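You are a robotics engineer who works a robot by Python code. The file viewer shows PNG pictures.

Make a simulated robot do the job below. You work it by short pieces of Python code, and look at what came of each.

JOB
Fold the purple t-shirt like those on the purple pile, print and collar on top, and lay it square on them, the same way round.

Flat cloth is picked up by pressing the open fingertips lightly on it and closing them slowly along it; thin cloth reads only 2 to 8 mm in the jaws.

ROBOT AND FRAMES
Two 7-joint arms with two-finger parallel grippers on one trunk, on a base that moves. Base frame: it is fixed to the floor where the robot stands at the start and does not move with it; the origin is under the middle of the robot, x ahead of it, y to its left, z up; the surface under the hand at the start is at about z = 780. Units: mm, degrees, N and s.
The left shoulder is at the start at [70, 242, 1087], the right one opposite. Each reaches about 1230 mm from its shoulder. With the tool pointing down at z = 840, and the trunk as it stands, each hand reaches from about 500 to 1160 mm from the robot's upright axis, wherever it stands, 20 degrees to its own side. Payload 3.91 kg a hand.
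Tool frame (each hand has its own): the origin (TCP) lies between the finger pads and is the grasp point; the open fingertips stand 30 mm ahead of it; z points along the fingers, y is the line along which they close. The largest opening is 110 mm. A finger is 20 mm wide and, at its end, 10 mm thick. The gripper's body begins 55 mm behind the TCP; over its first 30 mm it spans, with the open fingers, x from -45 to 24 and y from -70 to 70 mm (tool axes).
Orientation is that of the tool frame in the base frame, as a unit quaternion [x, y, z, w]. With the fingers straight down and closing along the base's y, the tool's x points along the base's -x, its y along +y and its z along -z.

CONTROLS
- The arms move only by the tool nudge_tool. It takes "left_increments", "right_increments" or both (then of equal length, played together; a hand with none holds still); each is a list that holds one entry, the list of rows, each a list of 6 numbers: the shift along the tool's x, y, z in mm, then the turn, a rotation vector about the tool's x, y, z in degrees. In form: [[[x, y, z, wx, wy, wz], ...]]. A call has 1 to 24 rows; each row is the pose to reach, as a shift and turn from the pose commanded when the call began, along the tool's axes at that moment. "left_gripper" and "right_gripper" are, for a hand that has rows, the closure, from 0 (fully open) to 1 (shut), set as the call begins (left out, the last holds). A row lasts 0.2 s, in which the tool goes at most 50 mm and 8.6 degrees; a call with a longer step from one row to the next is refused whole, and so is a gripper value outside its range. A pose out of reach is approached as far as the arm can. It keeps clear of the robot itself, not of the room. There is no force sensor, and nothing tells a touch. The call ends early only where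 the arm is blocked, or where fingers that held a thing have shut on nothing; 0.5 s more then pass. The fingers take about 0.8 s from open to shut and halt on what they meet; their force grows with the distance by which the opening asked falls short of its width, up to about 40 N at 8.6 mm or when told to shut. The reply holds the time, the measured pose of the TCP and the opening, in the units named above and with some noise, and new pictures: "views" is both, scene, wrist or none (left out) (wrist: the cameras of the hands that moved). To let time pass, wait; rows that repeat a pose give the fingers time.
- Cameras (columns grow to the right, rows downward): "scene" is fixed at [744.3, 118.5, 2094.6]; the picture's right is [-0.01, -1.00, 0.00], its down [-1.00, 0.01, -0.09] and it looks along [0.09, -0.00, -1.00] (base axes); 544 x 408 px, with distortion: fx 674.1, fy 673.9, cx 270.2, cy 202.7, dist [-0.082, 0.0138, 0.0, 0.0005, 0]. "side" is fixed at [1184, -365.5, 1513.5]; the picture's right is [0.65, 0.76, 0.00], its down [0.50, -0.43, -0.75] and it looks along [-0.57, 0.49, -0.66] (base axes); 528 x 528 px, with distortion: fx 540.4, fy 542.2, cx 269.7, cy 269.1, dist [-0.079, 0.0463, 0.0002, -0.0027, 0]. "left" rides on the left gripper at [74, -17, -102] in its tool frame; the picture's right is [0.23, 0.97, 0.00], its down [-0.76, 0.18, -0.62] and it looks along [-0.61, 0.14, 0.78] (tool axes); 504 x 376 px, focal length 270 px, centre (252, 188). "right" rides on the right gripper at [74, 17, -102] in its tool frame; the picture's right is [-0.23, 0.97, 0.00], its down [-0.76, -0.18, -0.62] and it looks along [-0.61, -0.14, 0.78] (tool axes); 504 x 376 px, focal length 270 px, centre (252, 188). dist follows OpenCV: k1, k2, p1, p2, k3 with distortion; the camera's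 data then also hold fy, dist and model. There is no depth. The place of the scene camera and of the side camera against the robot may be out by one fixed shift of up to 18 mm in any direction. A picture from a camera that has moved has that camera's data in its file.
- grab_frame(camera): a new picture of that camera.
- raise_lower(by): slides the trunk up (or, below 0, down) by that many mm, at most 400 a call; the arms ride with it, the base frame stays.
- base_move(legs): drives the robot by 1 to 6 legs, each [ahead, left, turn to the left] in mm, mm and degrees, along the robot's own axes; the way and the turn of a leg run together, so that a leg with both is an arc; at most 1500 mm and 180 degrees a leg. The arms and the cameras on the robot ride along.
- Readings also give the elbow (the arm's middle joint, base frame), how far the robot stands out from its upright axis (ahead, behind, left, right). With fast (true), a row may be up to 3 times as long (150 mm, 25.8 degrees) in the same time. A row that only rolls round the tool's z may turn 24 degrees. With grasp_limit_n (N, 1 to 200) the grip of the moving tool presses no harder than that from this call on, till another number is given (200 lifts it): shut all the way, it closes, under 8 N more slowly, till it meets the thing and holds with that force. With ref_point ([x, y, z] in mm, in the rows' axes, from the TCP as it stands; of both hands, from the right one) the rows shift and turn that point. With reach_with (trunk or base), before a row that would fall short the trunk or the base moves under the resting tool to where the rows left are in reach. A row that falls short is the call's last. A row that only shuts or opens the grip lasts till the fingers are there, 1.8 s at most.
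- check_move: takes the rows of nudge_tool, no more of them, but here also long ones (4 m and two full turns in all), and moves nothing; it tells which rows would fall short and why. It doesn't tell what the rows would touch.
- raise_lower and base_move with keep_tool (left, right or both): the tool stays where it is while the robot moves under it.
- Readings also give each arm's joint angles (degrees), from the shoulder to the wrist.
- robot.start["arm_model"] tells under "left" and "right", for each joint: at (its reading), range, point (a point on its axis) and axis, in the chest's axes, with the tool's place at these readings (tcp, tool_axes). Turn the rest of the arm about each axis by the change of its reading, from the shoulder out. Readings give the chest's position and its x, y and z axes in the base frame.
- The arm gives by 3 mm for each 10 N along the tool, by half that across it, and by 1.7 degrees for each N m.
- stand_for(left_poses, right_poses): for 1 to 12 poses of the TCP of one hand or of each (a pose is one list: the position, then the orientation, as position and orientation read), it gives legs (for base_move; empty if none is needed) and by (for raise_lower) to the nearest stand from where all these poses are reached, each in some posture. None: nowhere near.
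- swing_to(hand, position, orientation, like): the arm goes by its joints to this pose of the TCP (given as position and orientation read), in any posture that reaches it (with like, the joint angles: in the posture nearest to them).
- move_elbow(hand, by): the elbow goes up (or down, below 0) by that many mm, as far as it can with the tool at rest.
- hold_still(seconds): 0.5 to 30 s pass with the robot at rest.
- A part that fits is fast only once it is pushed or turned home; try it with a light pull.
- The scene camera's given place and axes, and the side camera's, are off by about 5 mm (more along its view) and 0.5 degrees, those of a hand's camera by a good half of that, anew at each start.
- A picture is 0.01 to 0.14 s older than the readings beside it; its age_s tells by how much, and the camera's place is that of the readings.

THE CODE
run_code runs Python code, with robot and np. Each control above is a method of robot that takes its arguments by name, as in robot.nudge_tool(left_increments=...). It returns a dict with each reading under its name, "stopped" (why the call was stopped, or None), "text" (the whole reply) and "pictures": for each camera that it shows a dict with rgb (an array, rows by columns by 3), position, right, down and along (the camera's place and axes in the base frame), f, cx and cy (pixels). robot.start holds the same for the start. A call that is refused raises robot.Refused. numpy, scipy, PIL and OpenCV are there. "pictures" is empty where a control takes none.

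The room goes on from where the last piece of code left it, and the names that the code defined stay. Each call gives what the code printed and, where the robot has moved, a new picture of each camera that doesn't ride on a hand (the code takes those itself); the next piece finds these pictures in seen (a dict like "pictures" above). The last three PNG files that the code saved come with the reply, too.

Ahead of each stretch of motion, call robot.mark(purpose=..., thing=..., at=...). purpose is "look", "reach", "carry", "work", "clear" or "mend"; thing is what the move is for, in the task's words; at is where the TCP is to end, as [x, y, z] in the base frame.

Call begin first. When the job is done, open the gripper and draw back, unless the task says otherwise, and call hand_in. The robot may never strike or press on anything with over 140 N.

Request:
begin()

```text
The code runs in /workdir/runs/start0.
clock: 0.0
left_position: [601.0, 337.2, 1049.0]
left_orientation: [0.0, 1.0, 0.0, -0.001]
left_width: 110.2
left_joint angles: [110.2, 68.1, -93.8, 124.3, 104.3, -97.8, 57.0]
left_elbow: [291.9, 730.0, 1166.0]
right_position: [746.6, -278.4, 1049.4]
right_orientation: [0.0, 1.0, 0.0, 0.0]
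right_width: 110.2
right_joint angles: [103.4, 53.3, -89.9, 106.0, -79.6, 97.9, -126.6]
right_elbow: [414.0, -654.0, 1169.0]
trunk travel left (down, up): [-532.0, 408.0]
robot x, y, heading: [2.8, -0.1, 0.2]
stands out: [810.0, 270.0, 820.0, 740.0]
chest position: [9.1, 0.6, 1086.0]
chest axes: [[1.0, -0.0001, -0.0084], [0.0001, 1.0, -0.0006], [0.0084, 0.0006, 1.0]]
at 0 s; pictures: scene, side
```

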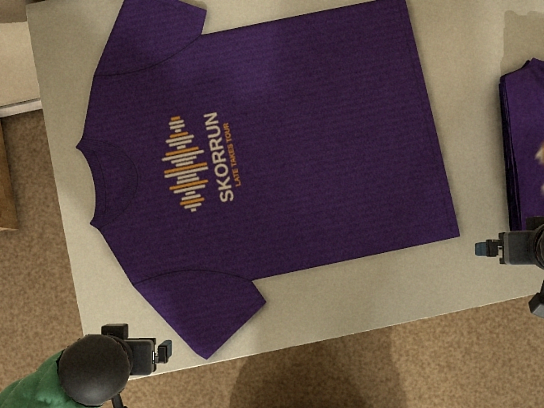

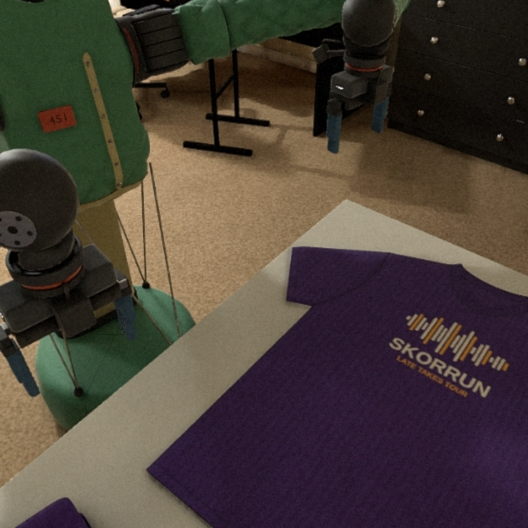

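```python
import json
from PIL import Image
print(robot.start.keys())
for k,v in robot.start.items():
    if k not in('pictures','text'): print(k, v)
P={}
for c in ['scene','side','left','right']:
    r=robot.grab_frame(camera=c)
    P[c]=r['pictures'][c]
    print(c,{k:v for k,v in P[c].items() if k!='rgb'})
def save(p,name,s=2):
    im=Image.fromarray(p['rgb'] if isinstance(p,dict) else p); im=im.resize((im.width*s,im.height*s),Image.LANCZOS); im.save(name)
save(P['scene'],'scene.png');save(P['left'],'left.png');save(P['right'],'right.png')
```

```text
dict_keys(['stopped', 'text', 'clock', 'left_position', 'left_orientation', 'left_width', 'left_joint angles', 'left_elbow', 'right_position', 'right_orientation', 'right_width', 'right_joint angles', 'right_elbow', 'trunk travel left (down, up)', 'robot x, y, heading', 'stands out', 'chest position', 'chest axes', 'pictures', 'arm_model'])
stopped None
clock 0.0
left_position [601.0, 337.2, 1049.0]
left_orientation [0.0, 1.0, 0.0, -0.001]
left_width 110.2
left_joint angles [110.2, 68.1, -93.8, 124.3, 104.3, -97.8, 57.0]
left_elbow [291.9, 730.0, 1166.0]
right_position [746.6, -278.4, 1049.4]
right_orientation [0.0, 1.0, 0.0, 0.0]
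right_width 110.2
right_joint angles [103.4, 53.3, -89.9, 106.0, -79.6, 97.9, -126.6]
right_elbow [414.0, -654.0, 1169.0]
trunk travel left (down, up) [-532.0, 408.0]
robot x, y, heading [2.8, -0.1, 0.2]
stands out [810.0, 270.0, 820.0, 740.0]
chest position [9.1, 0.6, 1086.0]
chest axes [[1.0, -0.0001, -0.0084], [0.0001, 1.0, -0.0006], [0.0084, 0.0006, 1.0]]
arm_model {'left': {'at': [110.2, 68.11, -93.83, 124.34, 104.34, -97.83, 56.99], 'range': [[-66.0, 170.0], [-23.0, 147.0], [-147.0, 147.0], [2.0, 144.0], [-164.0, 164.0], [-115.0, 115.0], [-172.0, 172.0]], 'point': [[60.9, 155.2, 1.3], [60.9, 241.9, 1.4], [117.5, 392.4, 22.8], [282.5, 729.8, 82.7], [397.8, 617.7, 115.3], [580.3, 335.7, 164.0], [581.2, 335.8, 109.0]], 'axis': [[0.0, -1.0, -0.0006], [-0.3532, -0.0005, 0.9355], [-0.3488, -0.9278, -0.1322], [0.2945, 0.0254, -0.9553], [-0.5378, 0.8307, -0.1437], [-0.8383, -0.5451, -0.0137], [-0.0155, -0.0012, 0.9999]], 'slides': [False, False, False, False, False, False, False], 'tcp': [583.3, 336.0, -26.0], 'tool_axes': [[-0.9999, -0.0003, -0.0155], [-0.0003, 1.0, 0.0012], [0.0155, 0.0012, -0.9999]]}, 'right': {'at': [103.42, 53.26, -89.94, 105.99, -79.61, 97.88, -126.55], 'range': [[-66.0, 170.0], [-23.0, 147.0], [-147.0, 147.0], [2.0, 144.0], [-164.0, 164.0], [-115.0, 115.0], [-172.0, 172.0]], 'point': [[60.9, -156.5, 1.2], [60.9, -243.1, 1.1], [155.1, -373.2, 24.3], [403.7, -654.4, 85.7], [526.3, -549.8, 116.3], [725.8, -279.7, 166.1], [726.7, -279.7, 111.1]], 'axis': [[0.0, -1.0, -0.0006], [0.2402, 0.0006, -0.9707], [0.5806, -0.8015, 0.1432], [-0.2409, -0.0012, 0.9705], [0.5877, 0.7957, 0.1469], [-0.8032, 0.5956, -0.0128], [0.0162, 0.0003, -0.9999]], 'slides': [False, False, False, False, False, False, False], 'tcp': [728.9, -279.6, -23.8], 'tool_axes': [[-0.9999, 0.0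, -0.0162], [0.0, 1.0, 0.0003], [0.0162, 0.0003, -0.9999]]}}
scene {'position': array([ 744.3,  118.5, 2094.6]), 'right': array([-0.0137, -0.9999,  0.    ]), 'down': array([-0.9962,  0.0136, -0.0858]), 'along': array([ 0.0858, -0.0012, -0.9963]), 'f': 674.1, 'cx': 270.2, 'cy': 202.7, 'fy': 673.9, 'dist': array([-0.082 ,  0.0138,  0.    ,  0.0005,  0.    ]), 'model': 'radial', 'age_s': 0.091}
side {'position': array([1184. , -365.5, 1513.5]), 'right': array([0.6505, 0.7595, 0.    ]), 'down': array([ 0.5023, -0.4302, -0.7501]), 'along': array([-0.5697,  0.4879, -0.6613]), 'f': 540.4, 'cx': 269.7, 'cy': 269.1, 'fy': 542.2, 'dist': array([-0.079 ,  0.0463,  0.0002, -0.0027,  0.    ]), 'model': 'radial', 'age_s': 0.104}
left {'position': array([ 526.7,  319.3, 1151.8]), 'right': array([-0.2267,  0.974 , -0.0014]), 'down': array([0.7615, 0.1781, 0.6232]), 'along': array([ 0.6072,  0.1402, -0.7821]), 'f': 269.7, 'cx': 252.0, 'cy': 188.0, 'age_s': 0.102}
right {'position': array([ 672.4, -261.6, 1151.7]), 'right': array([ 0.2281,  0.9736, -0.0018]), 'down': array([ 0.7608, -0.177 ,  0.6244]), 'along': array([ 0.6076, -0.1439, -0.7811]), 'f': 269.7, 'cx': 252.0, 'cy': 188.0, 'age_s': 0.091}
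at 0 s; pictures: scene.png, left.png, right.png
```

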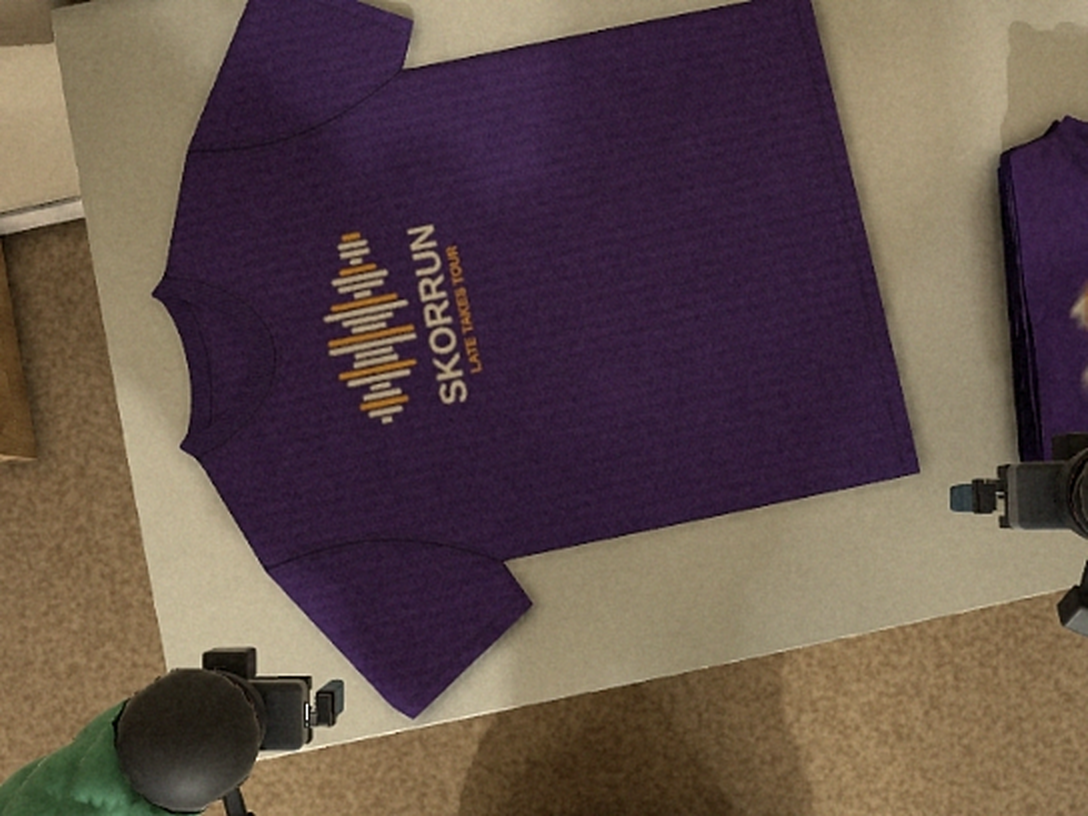

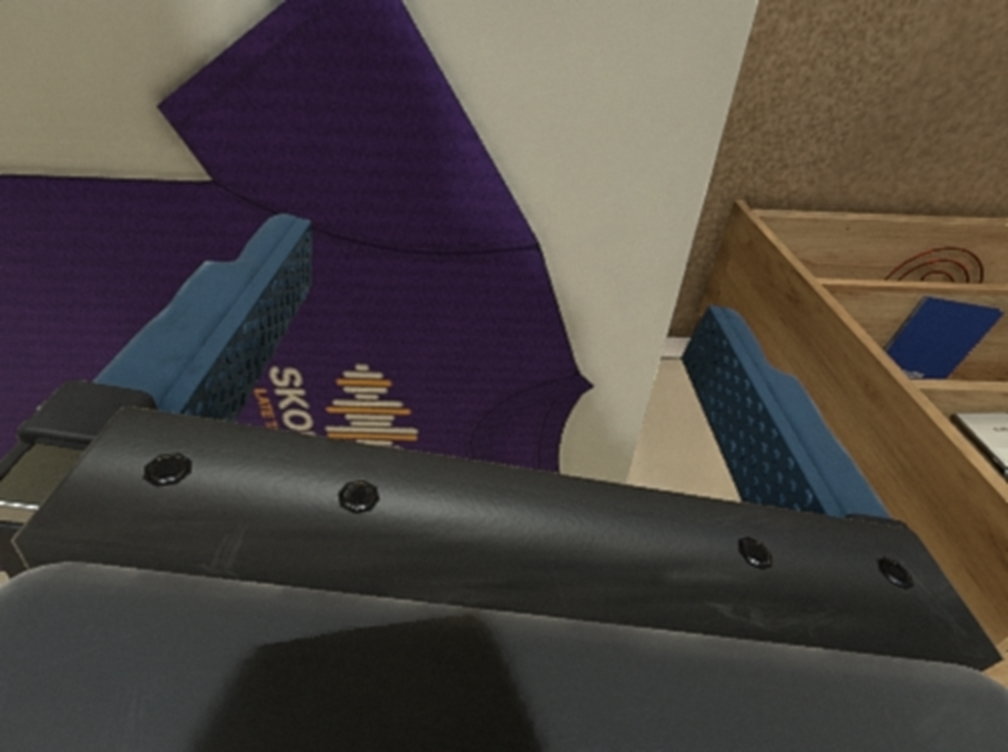

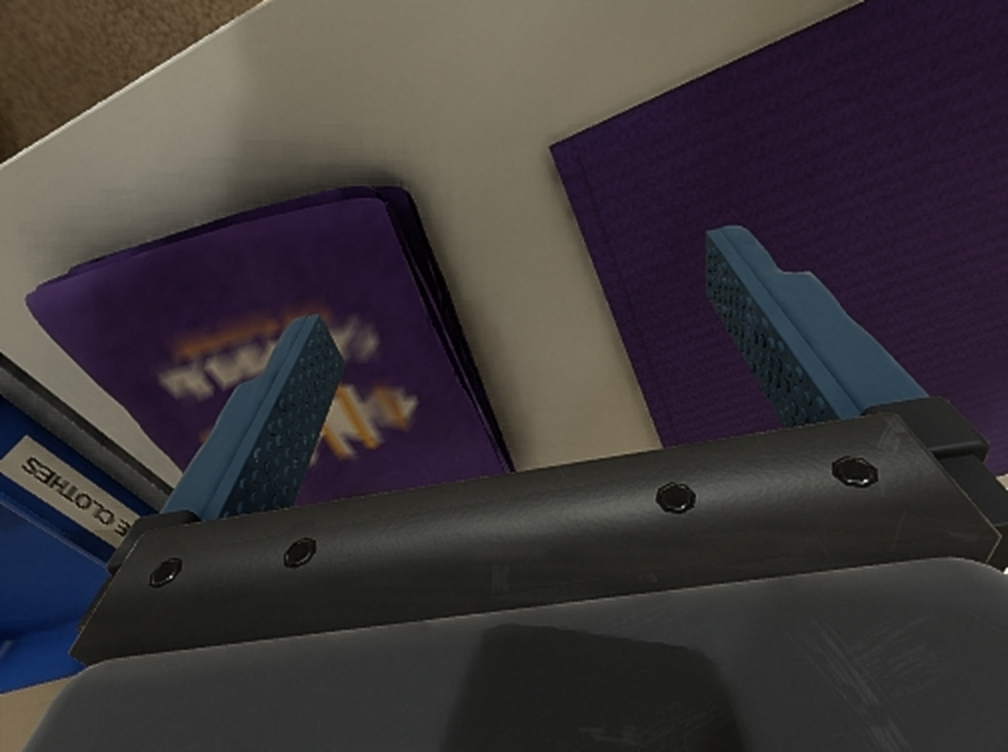

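```python
import cv2
from PIL import ImageDraw
def proj(p,X):
    X=np.asarray(X,float)-p['position']
    x=X@p['right']; y=X@p['down']; z=X@p['along']
    z=np.where(z>1,z,np.nan)
    x=x/z;y=y/z
    if 'dist' in p:
        k1,k2,p1,p2,k3=p['dist']; r2=x*x+y*y
        r2=np.where(r2<1.2,r2,np.nan)
        d=1+k1*r2+k2*r2**2+k3*r2**3
        x,y=x*d+2*p1*x*y+p2*(r2+2*x*x), y*d+p1*(r2+2*y*y)+2*p2*x*y
    return np.stack([p['cx']+p['f']*x,p['cy']+p.get('fy',p['f'])*y],-1)
def ray(p,u,v):
    if 'dist' in p:
        K=np.array([[p['f'],0,p['cx']],[0,p['fy'],p['cy']],[0,0,1]])
        x,y=cv2.undistortPoints(np.array([[[u,v]]],float),K,np.array(p['dist'])).ravel()
    else: x,y=(u-p['cx'])/p['f'],(v-p['cy'])/p['f']
    d=p['along']+x*p['right']+y*p['down']; return d/np.linalg.norm(d)
def onz(p,u,v,z=780):
    d=ray(p,u,v); return p['position']+d*(z-p['position'][2])/d[2]
def tri(obs):
    A=np.zeros((3,3));b=np.zeros(3)
    for p,u,v in obs:
        d=ray(p,u,v);M=np.eye(3)-np.outer(d,d);A+=M;b+=M@p['position']
    X=np.linalg.solve(A,b)
    return X,[np.round(proj(p,X)-[u,v],1) for p,u,v in obs]
def ortho(p,z=780,xr=(400,1400),yr=(-800,700),s=1.0,grid=100,gain=1.3,name=None):
    xs=np.arange(xr[1],xr[0],-1/s); ys=np.arange(yr[1],yr[0],-1/s)
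    Y,X=np.meshgrid(ys,xs)
    uv=np.nan_to_num(proj(p,np.stack([X,Y,np.full_like(X,z)],-1)),nan=-100).astype(np.float32)
    im=cv2.remap(p['rgb'],uv[...,0],uv[...,1],cv2.INTER_CUBIC)
    im=(255*np.clip(im/255.*gain,0,1)**0.8).astype(np.uint8)
    im=Image.fromarray(im)
    if grid:
        d=ImageDraw.Draw(im,'RGBA')
        for x in range(int(np.ceil(xr[0]/grid)*grid),int(xr[1]),grid):
            d.line([(0,(xr[1]-x)*s),(im.width,(xr[1]-x)*s)],fill=(0,255,255,70)); d.text((2,(xr[1]-x)*s),str(x),fill=(255,255,0))
        for y in range(int(np.ceil(yr[0]/grid)*grid),int(yr[1]),grid):
            d.line([((yr[1]-y)*s,0),((yr[1]-y)*s,im.height)],fill=(0,255,255,70)); d.text(((yr[1]-y)*s+2,2),str(y),fill=(255,255,0))
    if name: im.save(name)
    return im
ortho(P['scene'],name='a.png',s=0.9);ortho(P['right'],name='b.png',s=0.9);ortho(P['side'],name='c.png',s=0.9)
print(tri([(P['scene'],459.5,236),(P['side'],147,469),(P['right'],275,73.5)]))
print(tri([(P['scene'],266,302),(P['side'],287,301),(P['left'],79,52.5)]))
print(tri([(P['scene'],90.5,223),(P['side'],461,264),(P['left'],296.5,192.5)]))
for c,u,v in [('scene',459.5,236),('side',147,469),('right',275,73.5),('scene',266,302),('side',287,301),('left',79,52.5),('scene',90.5,223),('side',461,264),('left',296.5,192.5)]:
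    print(c,onz(P[c],u,v).round(1))
```

```text
(array([ 780.58098279, -251.63590532,  793.97449877]), [array([1.2, 3. ]), array([-1. ,  2.8]), array([4.5, 2.4])])
(array([656.32386294, 129.24483679, 791.20370547]), [array([-0.8,  4.7]), array([-0.1,  2.1]), array([0.2, 6.4])])
(array([812.14539777, 468.32797465, 789.66853234]), [array([-0.2,  4.9]), array([-0.9,  3.9]), array([1.2, 5.8])])
scene [ 786.9 -253.4  780. ]
side [ 769.8 -246.1  780. ]
right [ 780.4 -256.5  780. ]
scene [664.6 127.7 780. ]
side [644.1 140.8 780. ]
left [652.4 124.3 780. ]
scene [822.3 470.5 780. ]
side [801.2 491.4 780. ]
left [807.3 465.7 780. ]
at 0 s; pictures: a.png, b.png, c.png
```

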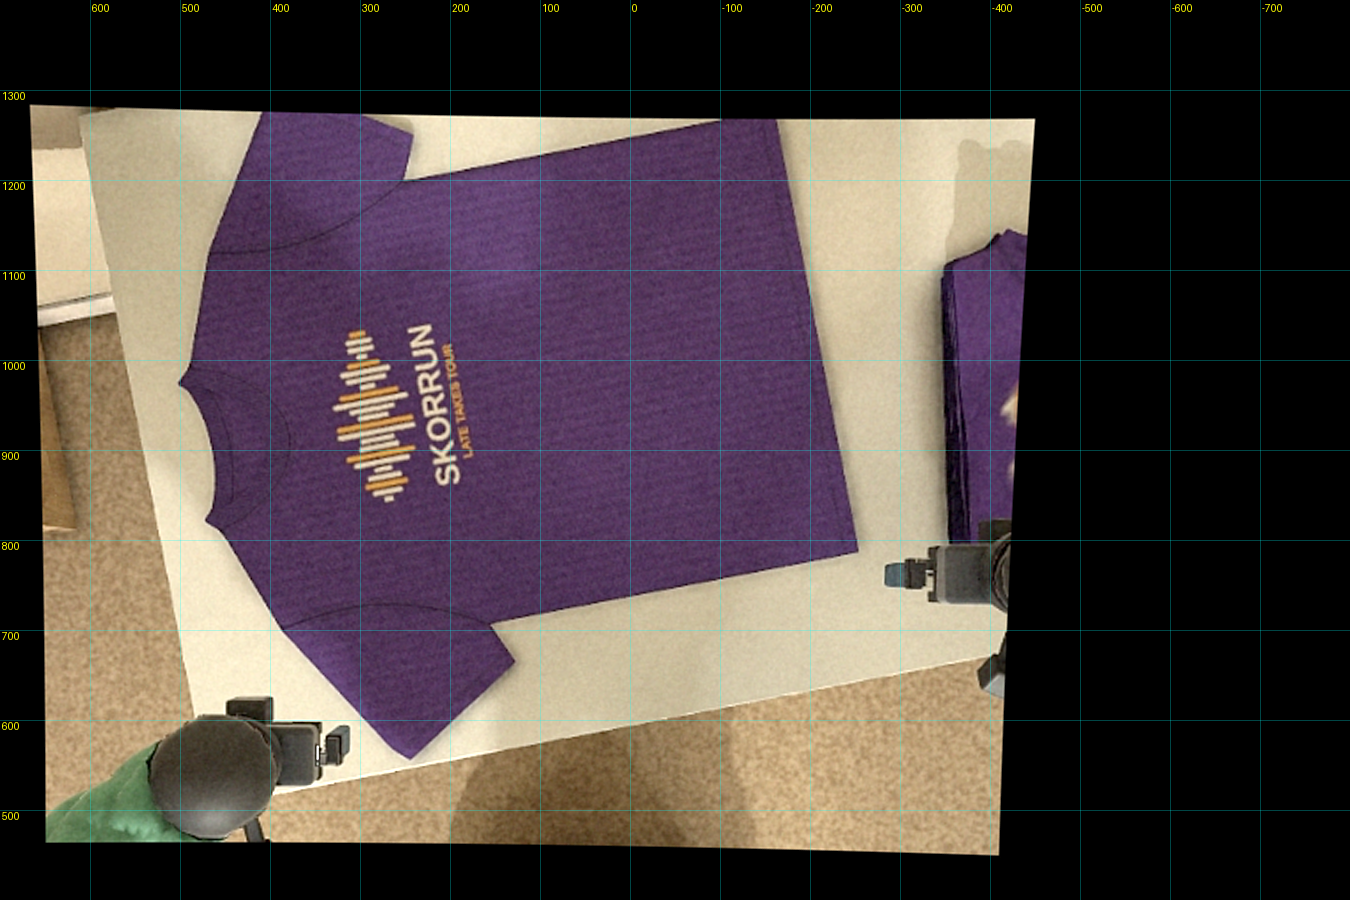

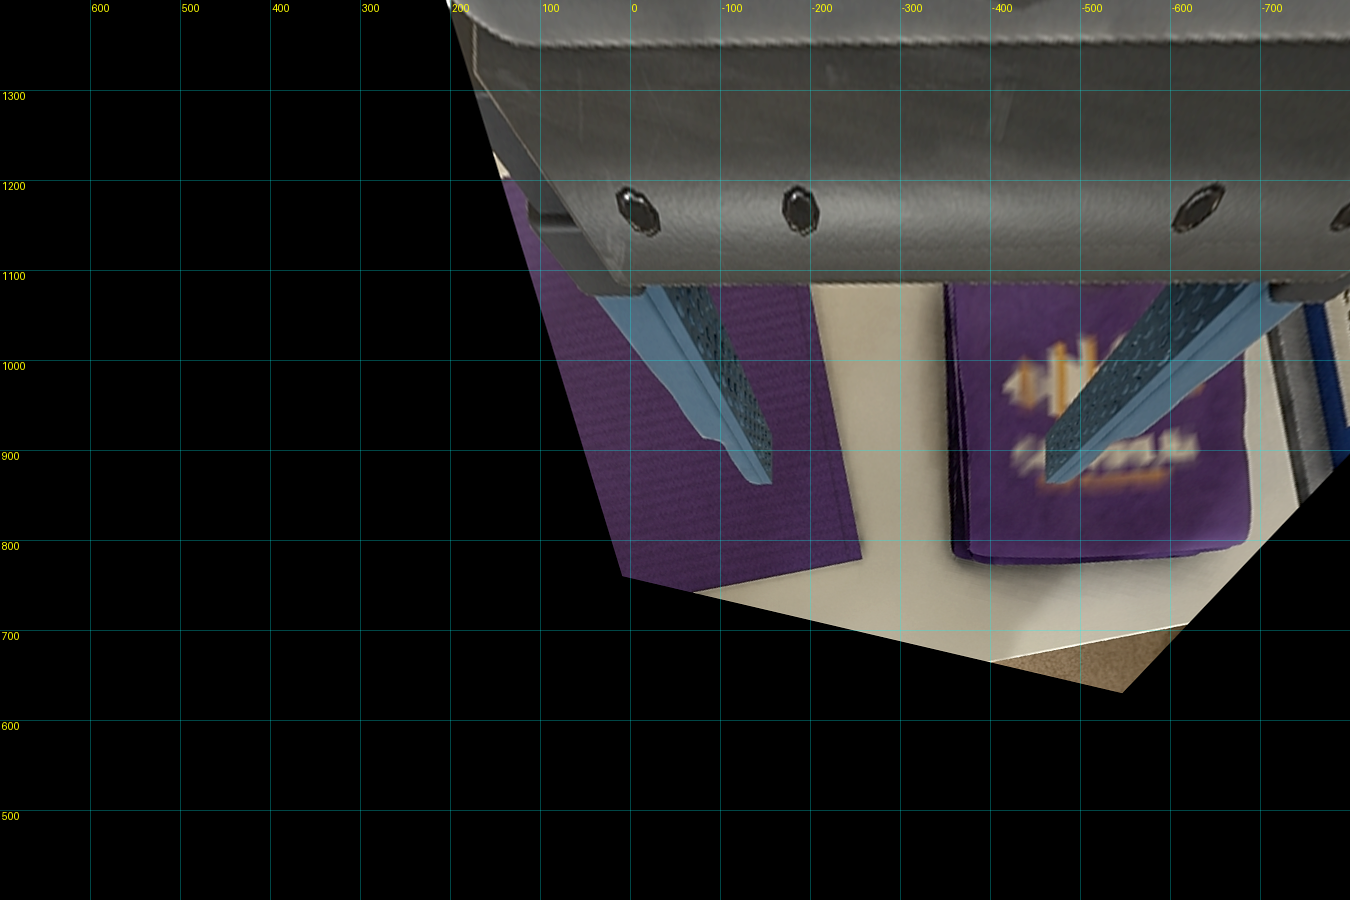

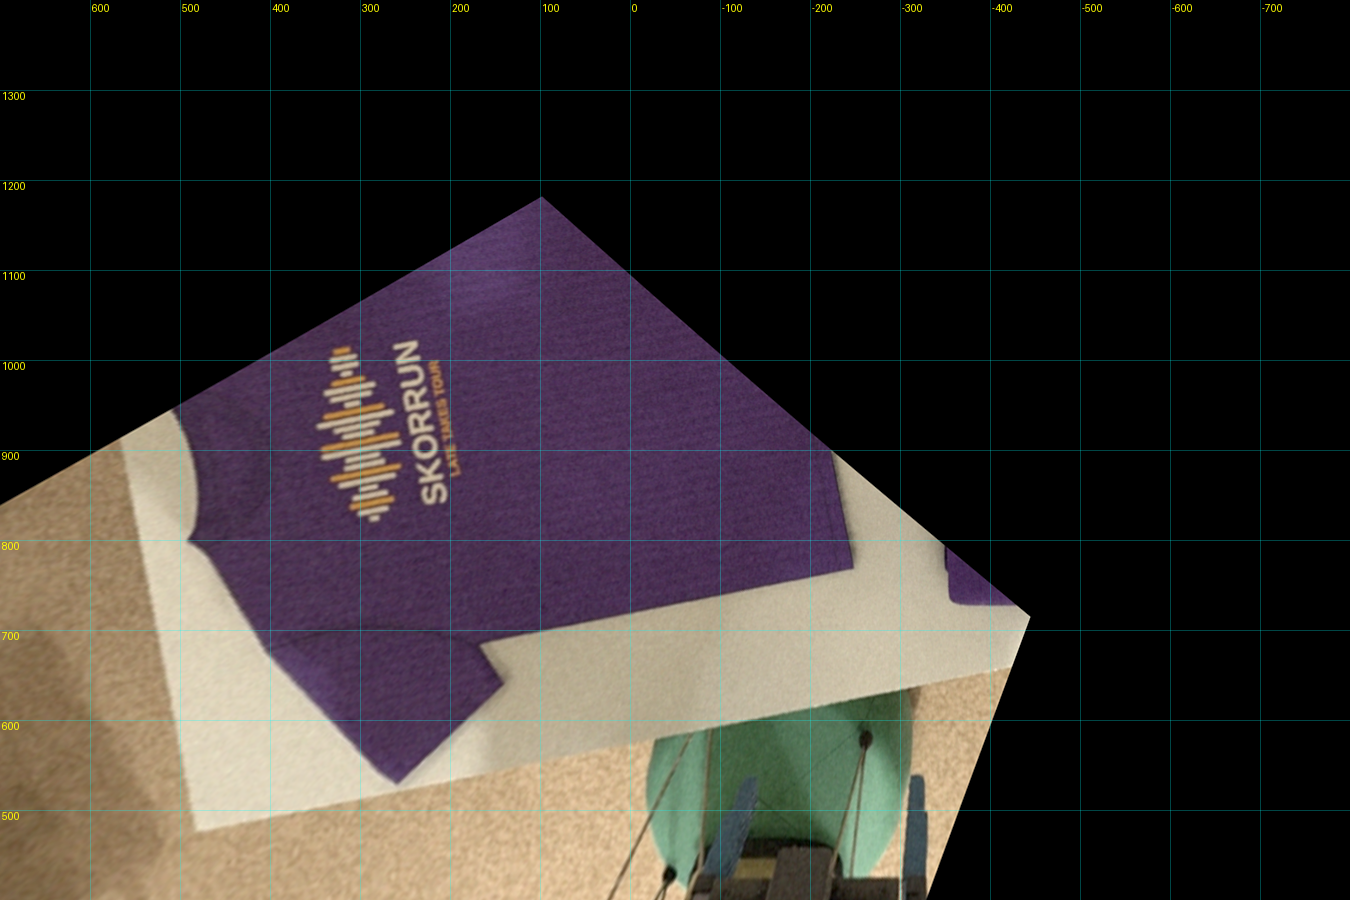

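```python
def avg(c,n=6):
    ps=[robot.grab_frame(camera=c)['pictures'][c] for _ in range(n)]
    p=dict(ps[-1]); p['rgb']=np.mean([q['rgb'].astype(float) for q in ps],0).round().astype(np.uint8)
    for k in('position','right','down','along'): p[k]=np.mean([q[k] for q in ps],0)
    return p
P0={c:avg(c) for c in ['scene','side','left','right']}
def crop(p,box,s,name,g=0.6,gain=1.3):
    a=(255*np.clip(p['rgb']/255.*gain,0,1)**g).astype(np.uint8)
    im=Image.fromarray(a).crop(box); im=im.resize((im.width*s,im.height*s),Image.BICUBIC); im.save(name)
crop(P0['scene'],(444,0,544,260),5,'a.png')
crop(P0['right'],(0,60,300,300),4,'b.png')
crop(P0['side'],(0,428,180,528),6,'c.png')
print(robot.grab_frame(camera='scene')['clock'] if 'clock' in robot.grab_frame(camera='scene') else '')
```

```text
at 0 s; pictures: a.png, b.png, c.png
```

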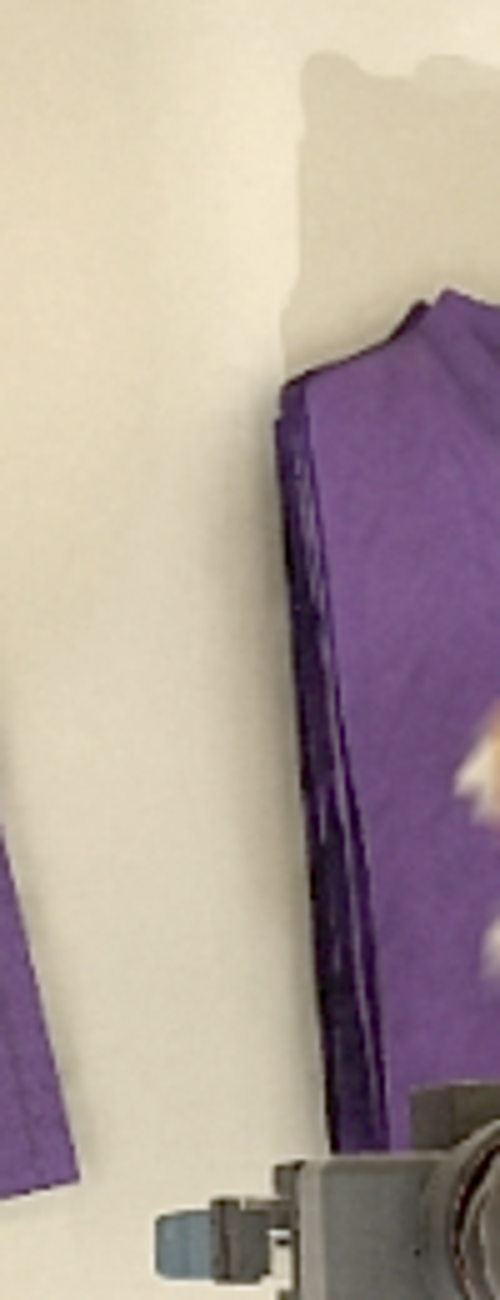

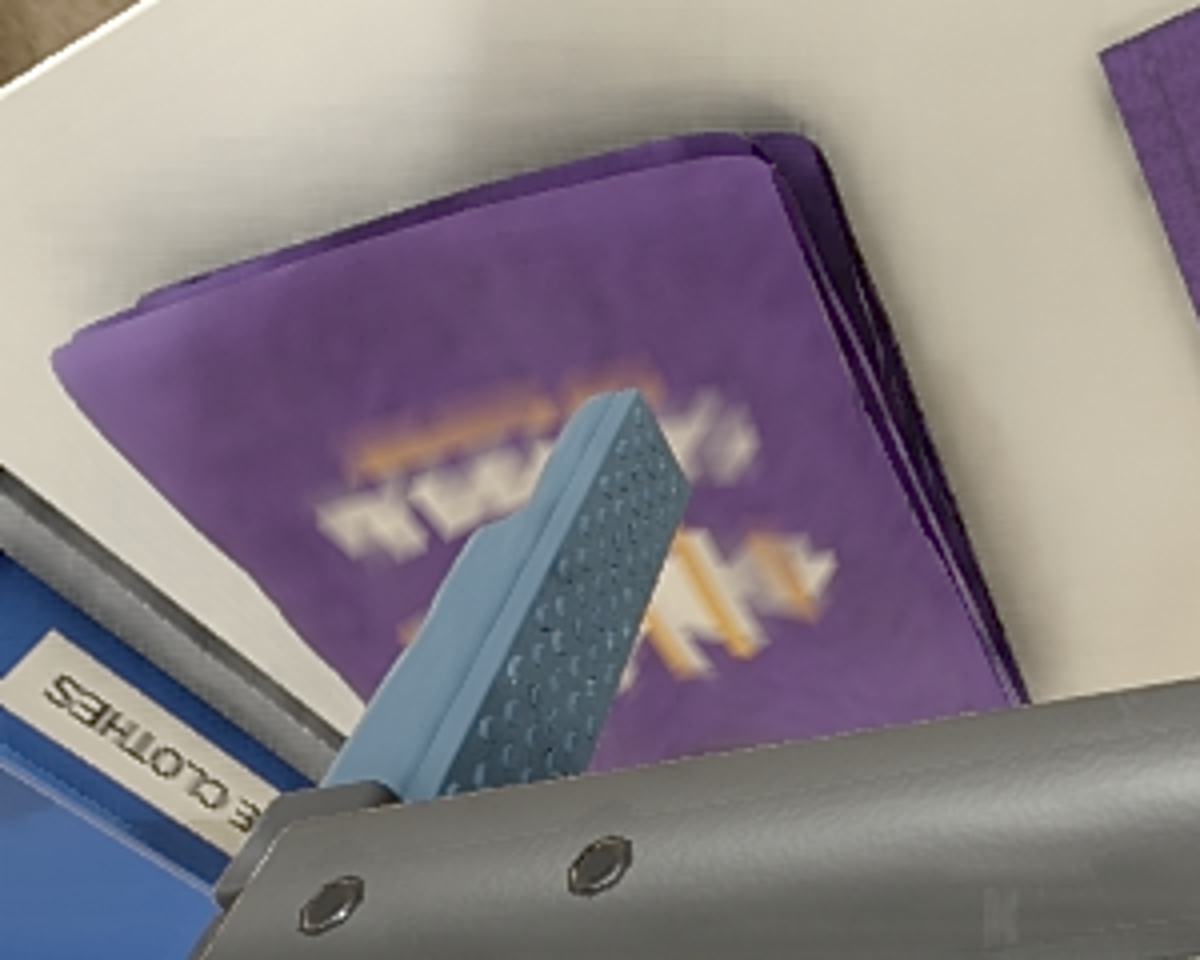

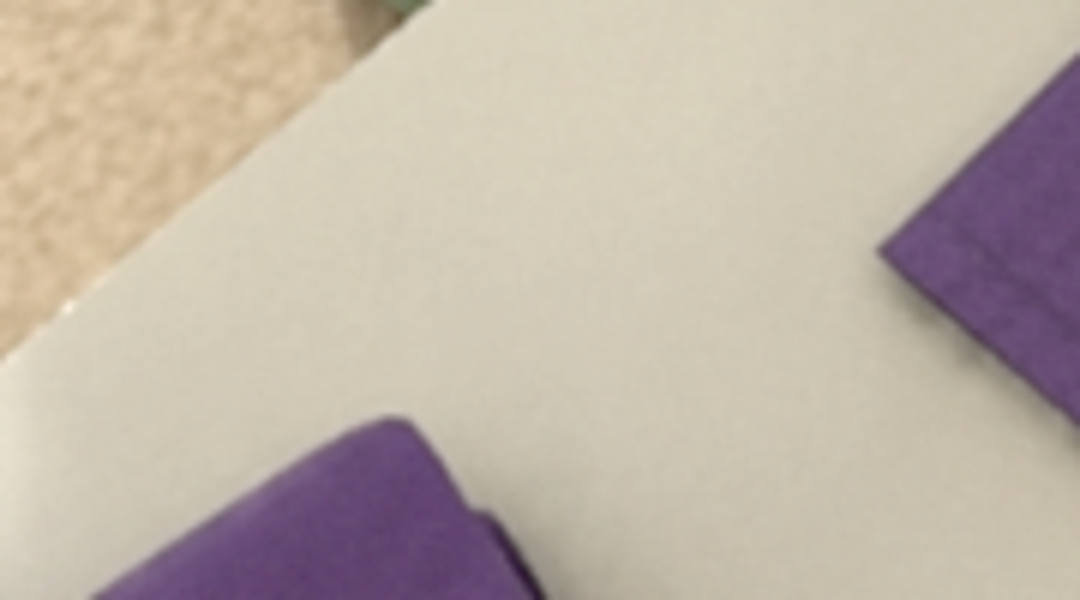

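```python
from scipy.optimize import least_squares
from scipy.spatial.transform import Rotation as Rot
crop(P0['scene'],(0,0,544,408),3,'a.png',g=0.7,gain=1.1)
crop(P0['side'],(0,0,528,528),3,'b.png',g=0.7,gain=1.1)
crop(P0['left'],(0,0,504,260),3,'c.png',g=0.7,gain=1.1)
```

```text
at 0 s; pictures: a.png, b.png, c.png
```

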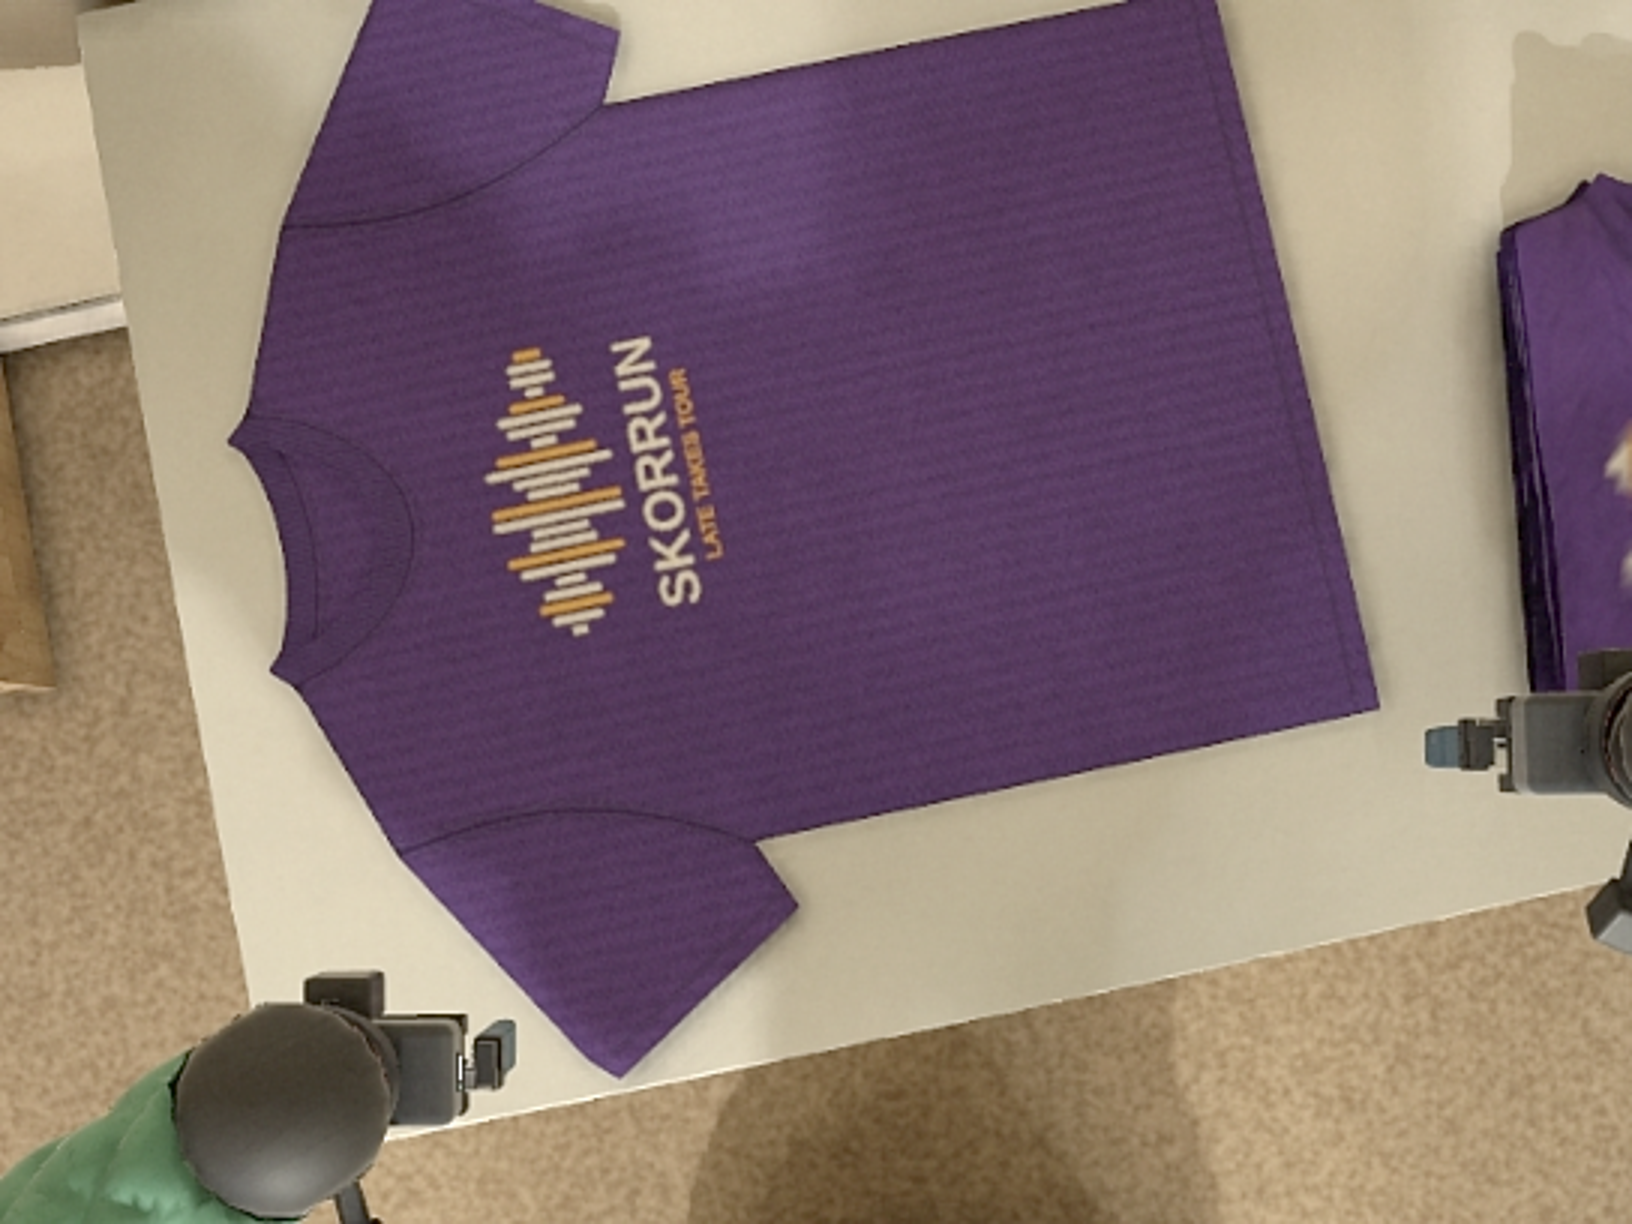

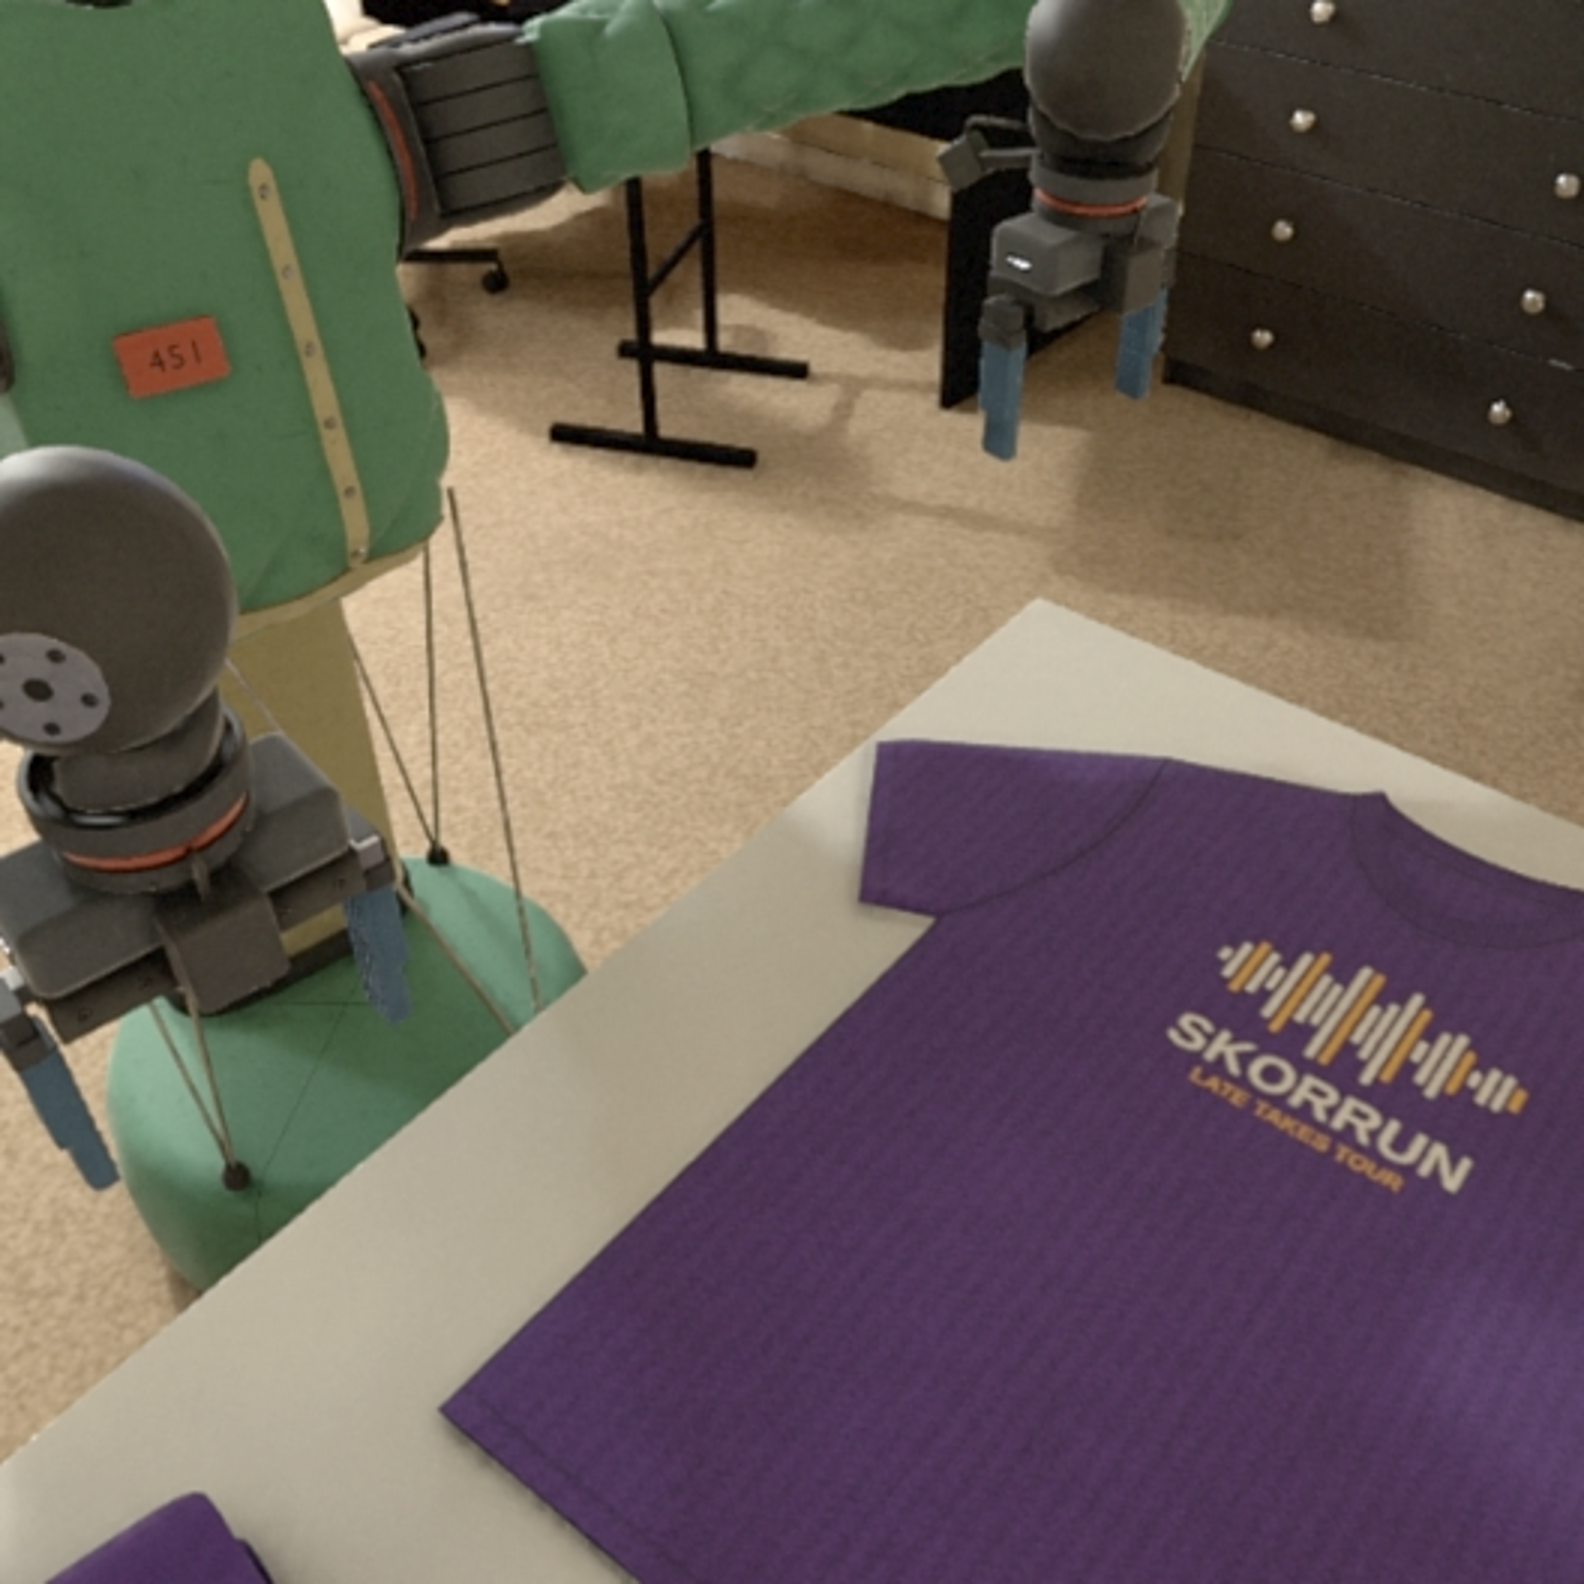

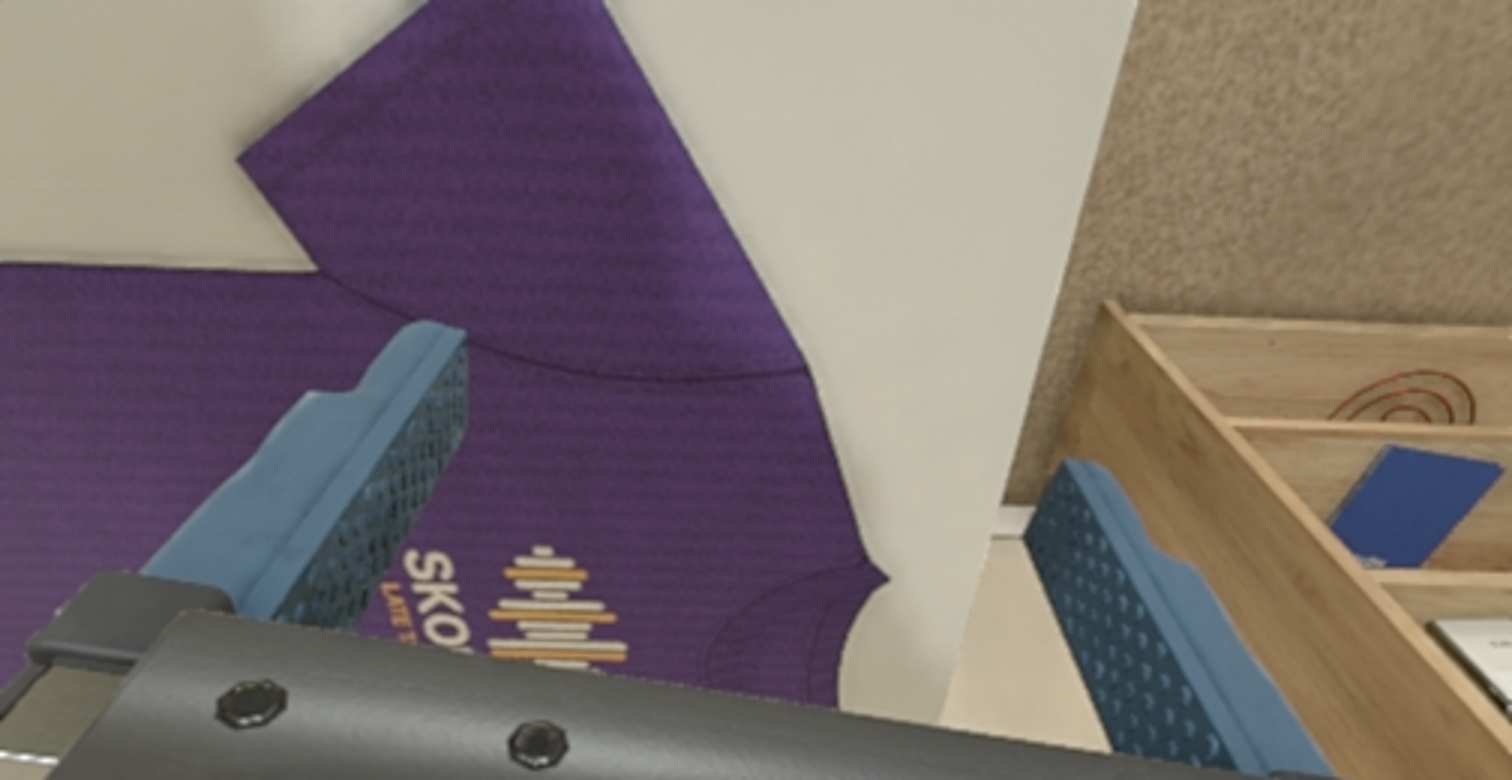

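```python
def px(u,v,s=3,o=(0,0)): return ((u+.5)/s-.5+o[0],(v+.5)/s-.5+o[1])
obs={'scene':dict(hem=px(1380,709),arm=px(755,841),sl=px(799,906),st=px(621,1079),sh=px(401,855),col=px(270,670),pr=px(581,631),pr2=px(526,355)),
'side':dict(hem=px(439,1410),arm=px(936,917),sl=px(860,901),st=px(878,743),sh=px(1167,758),col=px(1384,792),pr=px(1223,953),pr2=px(1519,1101)),
'left':dict(arm=px(319,271),sl=px(236,159),sh=px(806,368),col=px(891,579),pr=px(543,550)),
'right':dict(hem=px(1099,54,4,(0,60)))}
names=list(obs['scene'])
known=[('side',px(1000,453),[601,337.2-60,1019]),('side',px(1132,391),[601,337.2+60,1019]),('side',px(393,1013),[746.6,-278.4+60,1019.4]),('side',px(103,1181),[746.6,-278.4-60,1019.4]),
 ('scene',px(1432,747),[746.6,-278.4+58,1019.4]),('scene',px(509,1040),[601,337.2-58,1019])]
def adj(p,d):
    q=dict(p); R=Rot.from_rotvec(np.radians(d[3:6])).as_matrix()
    q['position']=p['position']+d[:3]
    for k in('right','down','along'): q[k]=R@p[k]
    return q
cams=['scene','side','left','right']
def unpack(x):
    sh=x[24:27]; D={c:x[6*i:6*i+6].copy() for i,c in enumerate(cams)}
    for c in('scene','side'): D[c][:3]+=sh
    return D,x[27],x[28:].reshape(-1,2)
def res(x):
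    D,z,pts=unpack(x); r=[]
    Q={c:adj(P0[c],D[c]) for c in cams}
    for c in cams:
        for n,uv in obs[c].items(): r+=list((proj(Q[c],[*pts[names.index(n)],z])-uv)/0.5)
    for c,uv,X in known: r+=list((proj(Q[c],X)-uv)/1.5)
    for i,c in enumerate(cams):
        s=1 if i<2 else .55
        r+=list(x[6*i:6*i+3]/(4*s))+list(x[6*i+3:6*i+6]/(0.35*s))
    r+=list(x[24:27]/9)+[(z-783)/4]
    return np.array(r)
x0=np.r_[np.zeros(27),783,np.concatenate([onz(P0['scene'],*obs['scene'][n])[:2] for n in names])]
S=least_squares(res,x0); D,zc,pts=unpack(S.x)
print(S.cost,zc,{c:D[c].round(2) for c in cams}); print(dict(zip(names,pts.round(1).tolist())))
def cal(p,c): return adj(p,D[c])
SC=cal(P0['scene'],'scene')
K={n:onz(SC,*px(*uv),zc)[:2] for n,uv in dict(hem=(1380,709),arm=(755,841),sl=(799,906),st=(621,1079),sh=(401,855),col=(270,670),colf=(227,440),shf=(284,227),armf=(604,104),slf=(620,32),hemtop=(1217,0),sidetop=(1135,0),neck=(300,689),neckf=(247,413),tl=(78,15),tl2=(252,1005),tn=(385,1140),tn2=(1615,885),txtb=(722,550),txtb2=(688,372)).items()}
ax=K['arm']-K['hem']; ax/=np.linalg.norm(ax); print('axis deg',np.degrees(np.arctan2(ax[1],ax[0])))
lat=np.array([ax[1],-ax[0]])
mid=(K['arm']+K['armf'])/2; O=mid+ax*((K['hem']-mid)@ax)
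print('O',O,ax,lat)
for n,v in K.items(): print(n,v.round(1),'  lat,len',round((v-O)@lat,1),round((v-O)@ax,1))
print('wall',onz(SC,*px(60,340),0),onz(SC,*px(10,352),0))
ortho(cal(P0['right'],'right'),z=823,xr=(700,1200),yr=(-750,-250),s=2,grid=50,name='a.png')
ortho(SC,z=823,xr=(700,1200),yr=(-750,-250),s=2,grid=50,name='b.png')
ortho(cal(P0['side'],'side'),z=823,xr=(700,1200),yr=(-750,-250),s=2,grid=50,name='c.png')
```

```text
14.343242952513798 783.7611156785225 {'scene': array([-7.52, -1.43, -2.06, -0.13,  0.21, -0.01]), 'side': array([-6.96, -2.54, -5.31, -0.46, -0.32, -0.24]), 'left': array([ 0.19, -1.  ,  2.34,  0.03, -0.1 , -0.05]), 'right': array([-2.73,  0.56, -0.77,  0.03,  0.14,  0.01])}
{'hem': [774.5, -256.5], 'arm': [694.3, 151.6], 'sl': [652.9, 123.4], 'st': [544.6, 238.7], 'sh': [689.2, 379.9], 'col': [809.4, 465.4], 'pr': [832.2, 262.0], 'pr2': [1015.2, 298.6]}
axis deg 100.96307832066518
O [1018.93106637 -209.27628486] [-0.19017639  0.98174994] [0.98174994 0.19017639]
hem [ 774.2 -256.7]   lat,len -249.3 -0.0
arm [695.2 151.1]   lat,len -249.3 415.3
sl [653.2 123.3]   lat,len -295.8 396.1
st [544.3 238.8]   lat,len -380.8 530.2
sh [688.9 379.9]   lat,len -212.0 641.2
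col [809.6 465.9]   lat,len -77.1 702.7
colf [961.6 496. ]   lat,len 77.9 703.3
shf [1104.5  460. ]   lat,len 211.3 640.7
armf [1184.6  246.3]   lat,len 249.3 415.8
slf [1234.4  235.6]   lat,len 296.1 395.7
hemtop [1252.5 -166.1]   lat,len 237.5 -2.1
sidetop [1252.7 -110.6]   lat,len 248.3 52.4
neck [797.  446.1]   lat,len -93.2 685.6
neckf [979.4 482.9]   lat,len 92.8 687.0
tl [1255.4  604.1]   lat,len 386.8 753.5
tl2 [593.4 477. ]   lat,len -287.3 754.6
tn [506.7 390.9]   lat,len -388.8 686.6
tn2 [ 656.9 -408.4]   lat,len -393.3 -126.7
txtb [884.  170.3]   lat,len -60.3 398.3
txtb2 [1001.9  191.5]   lat,len 59.5 396.7
wall [1207.20557558  904.83521324    0.        ] [1195.40139137  958.96459844    0.        ]
at 0 s; pictures: a.png, b.png, c.png
```

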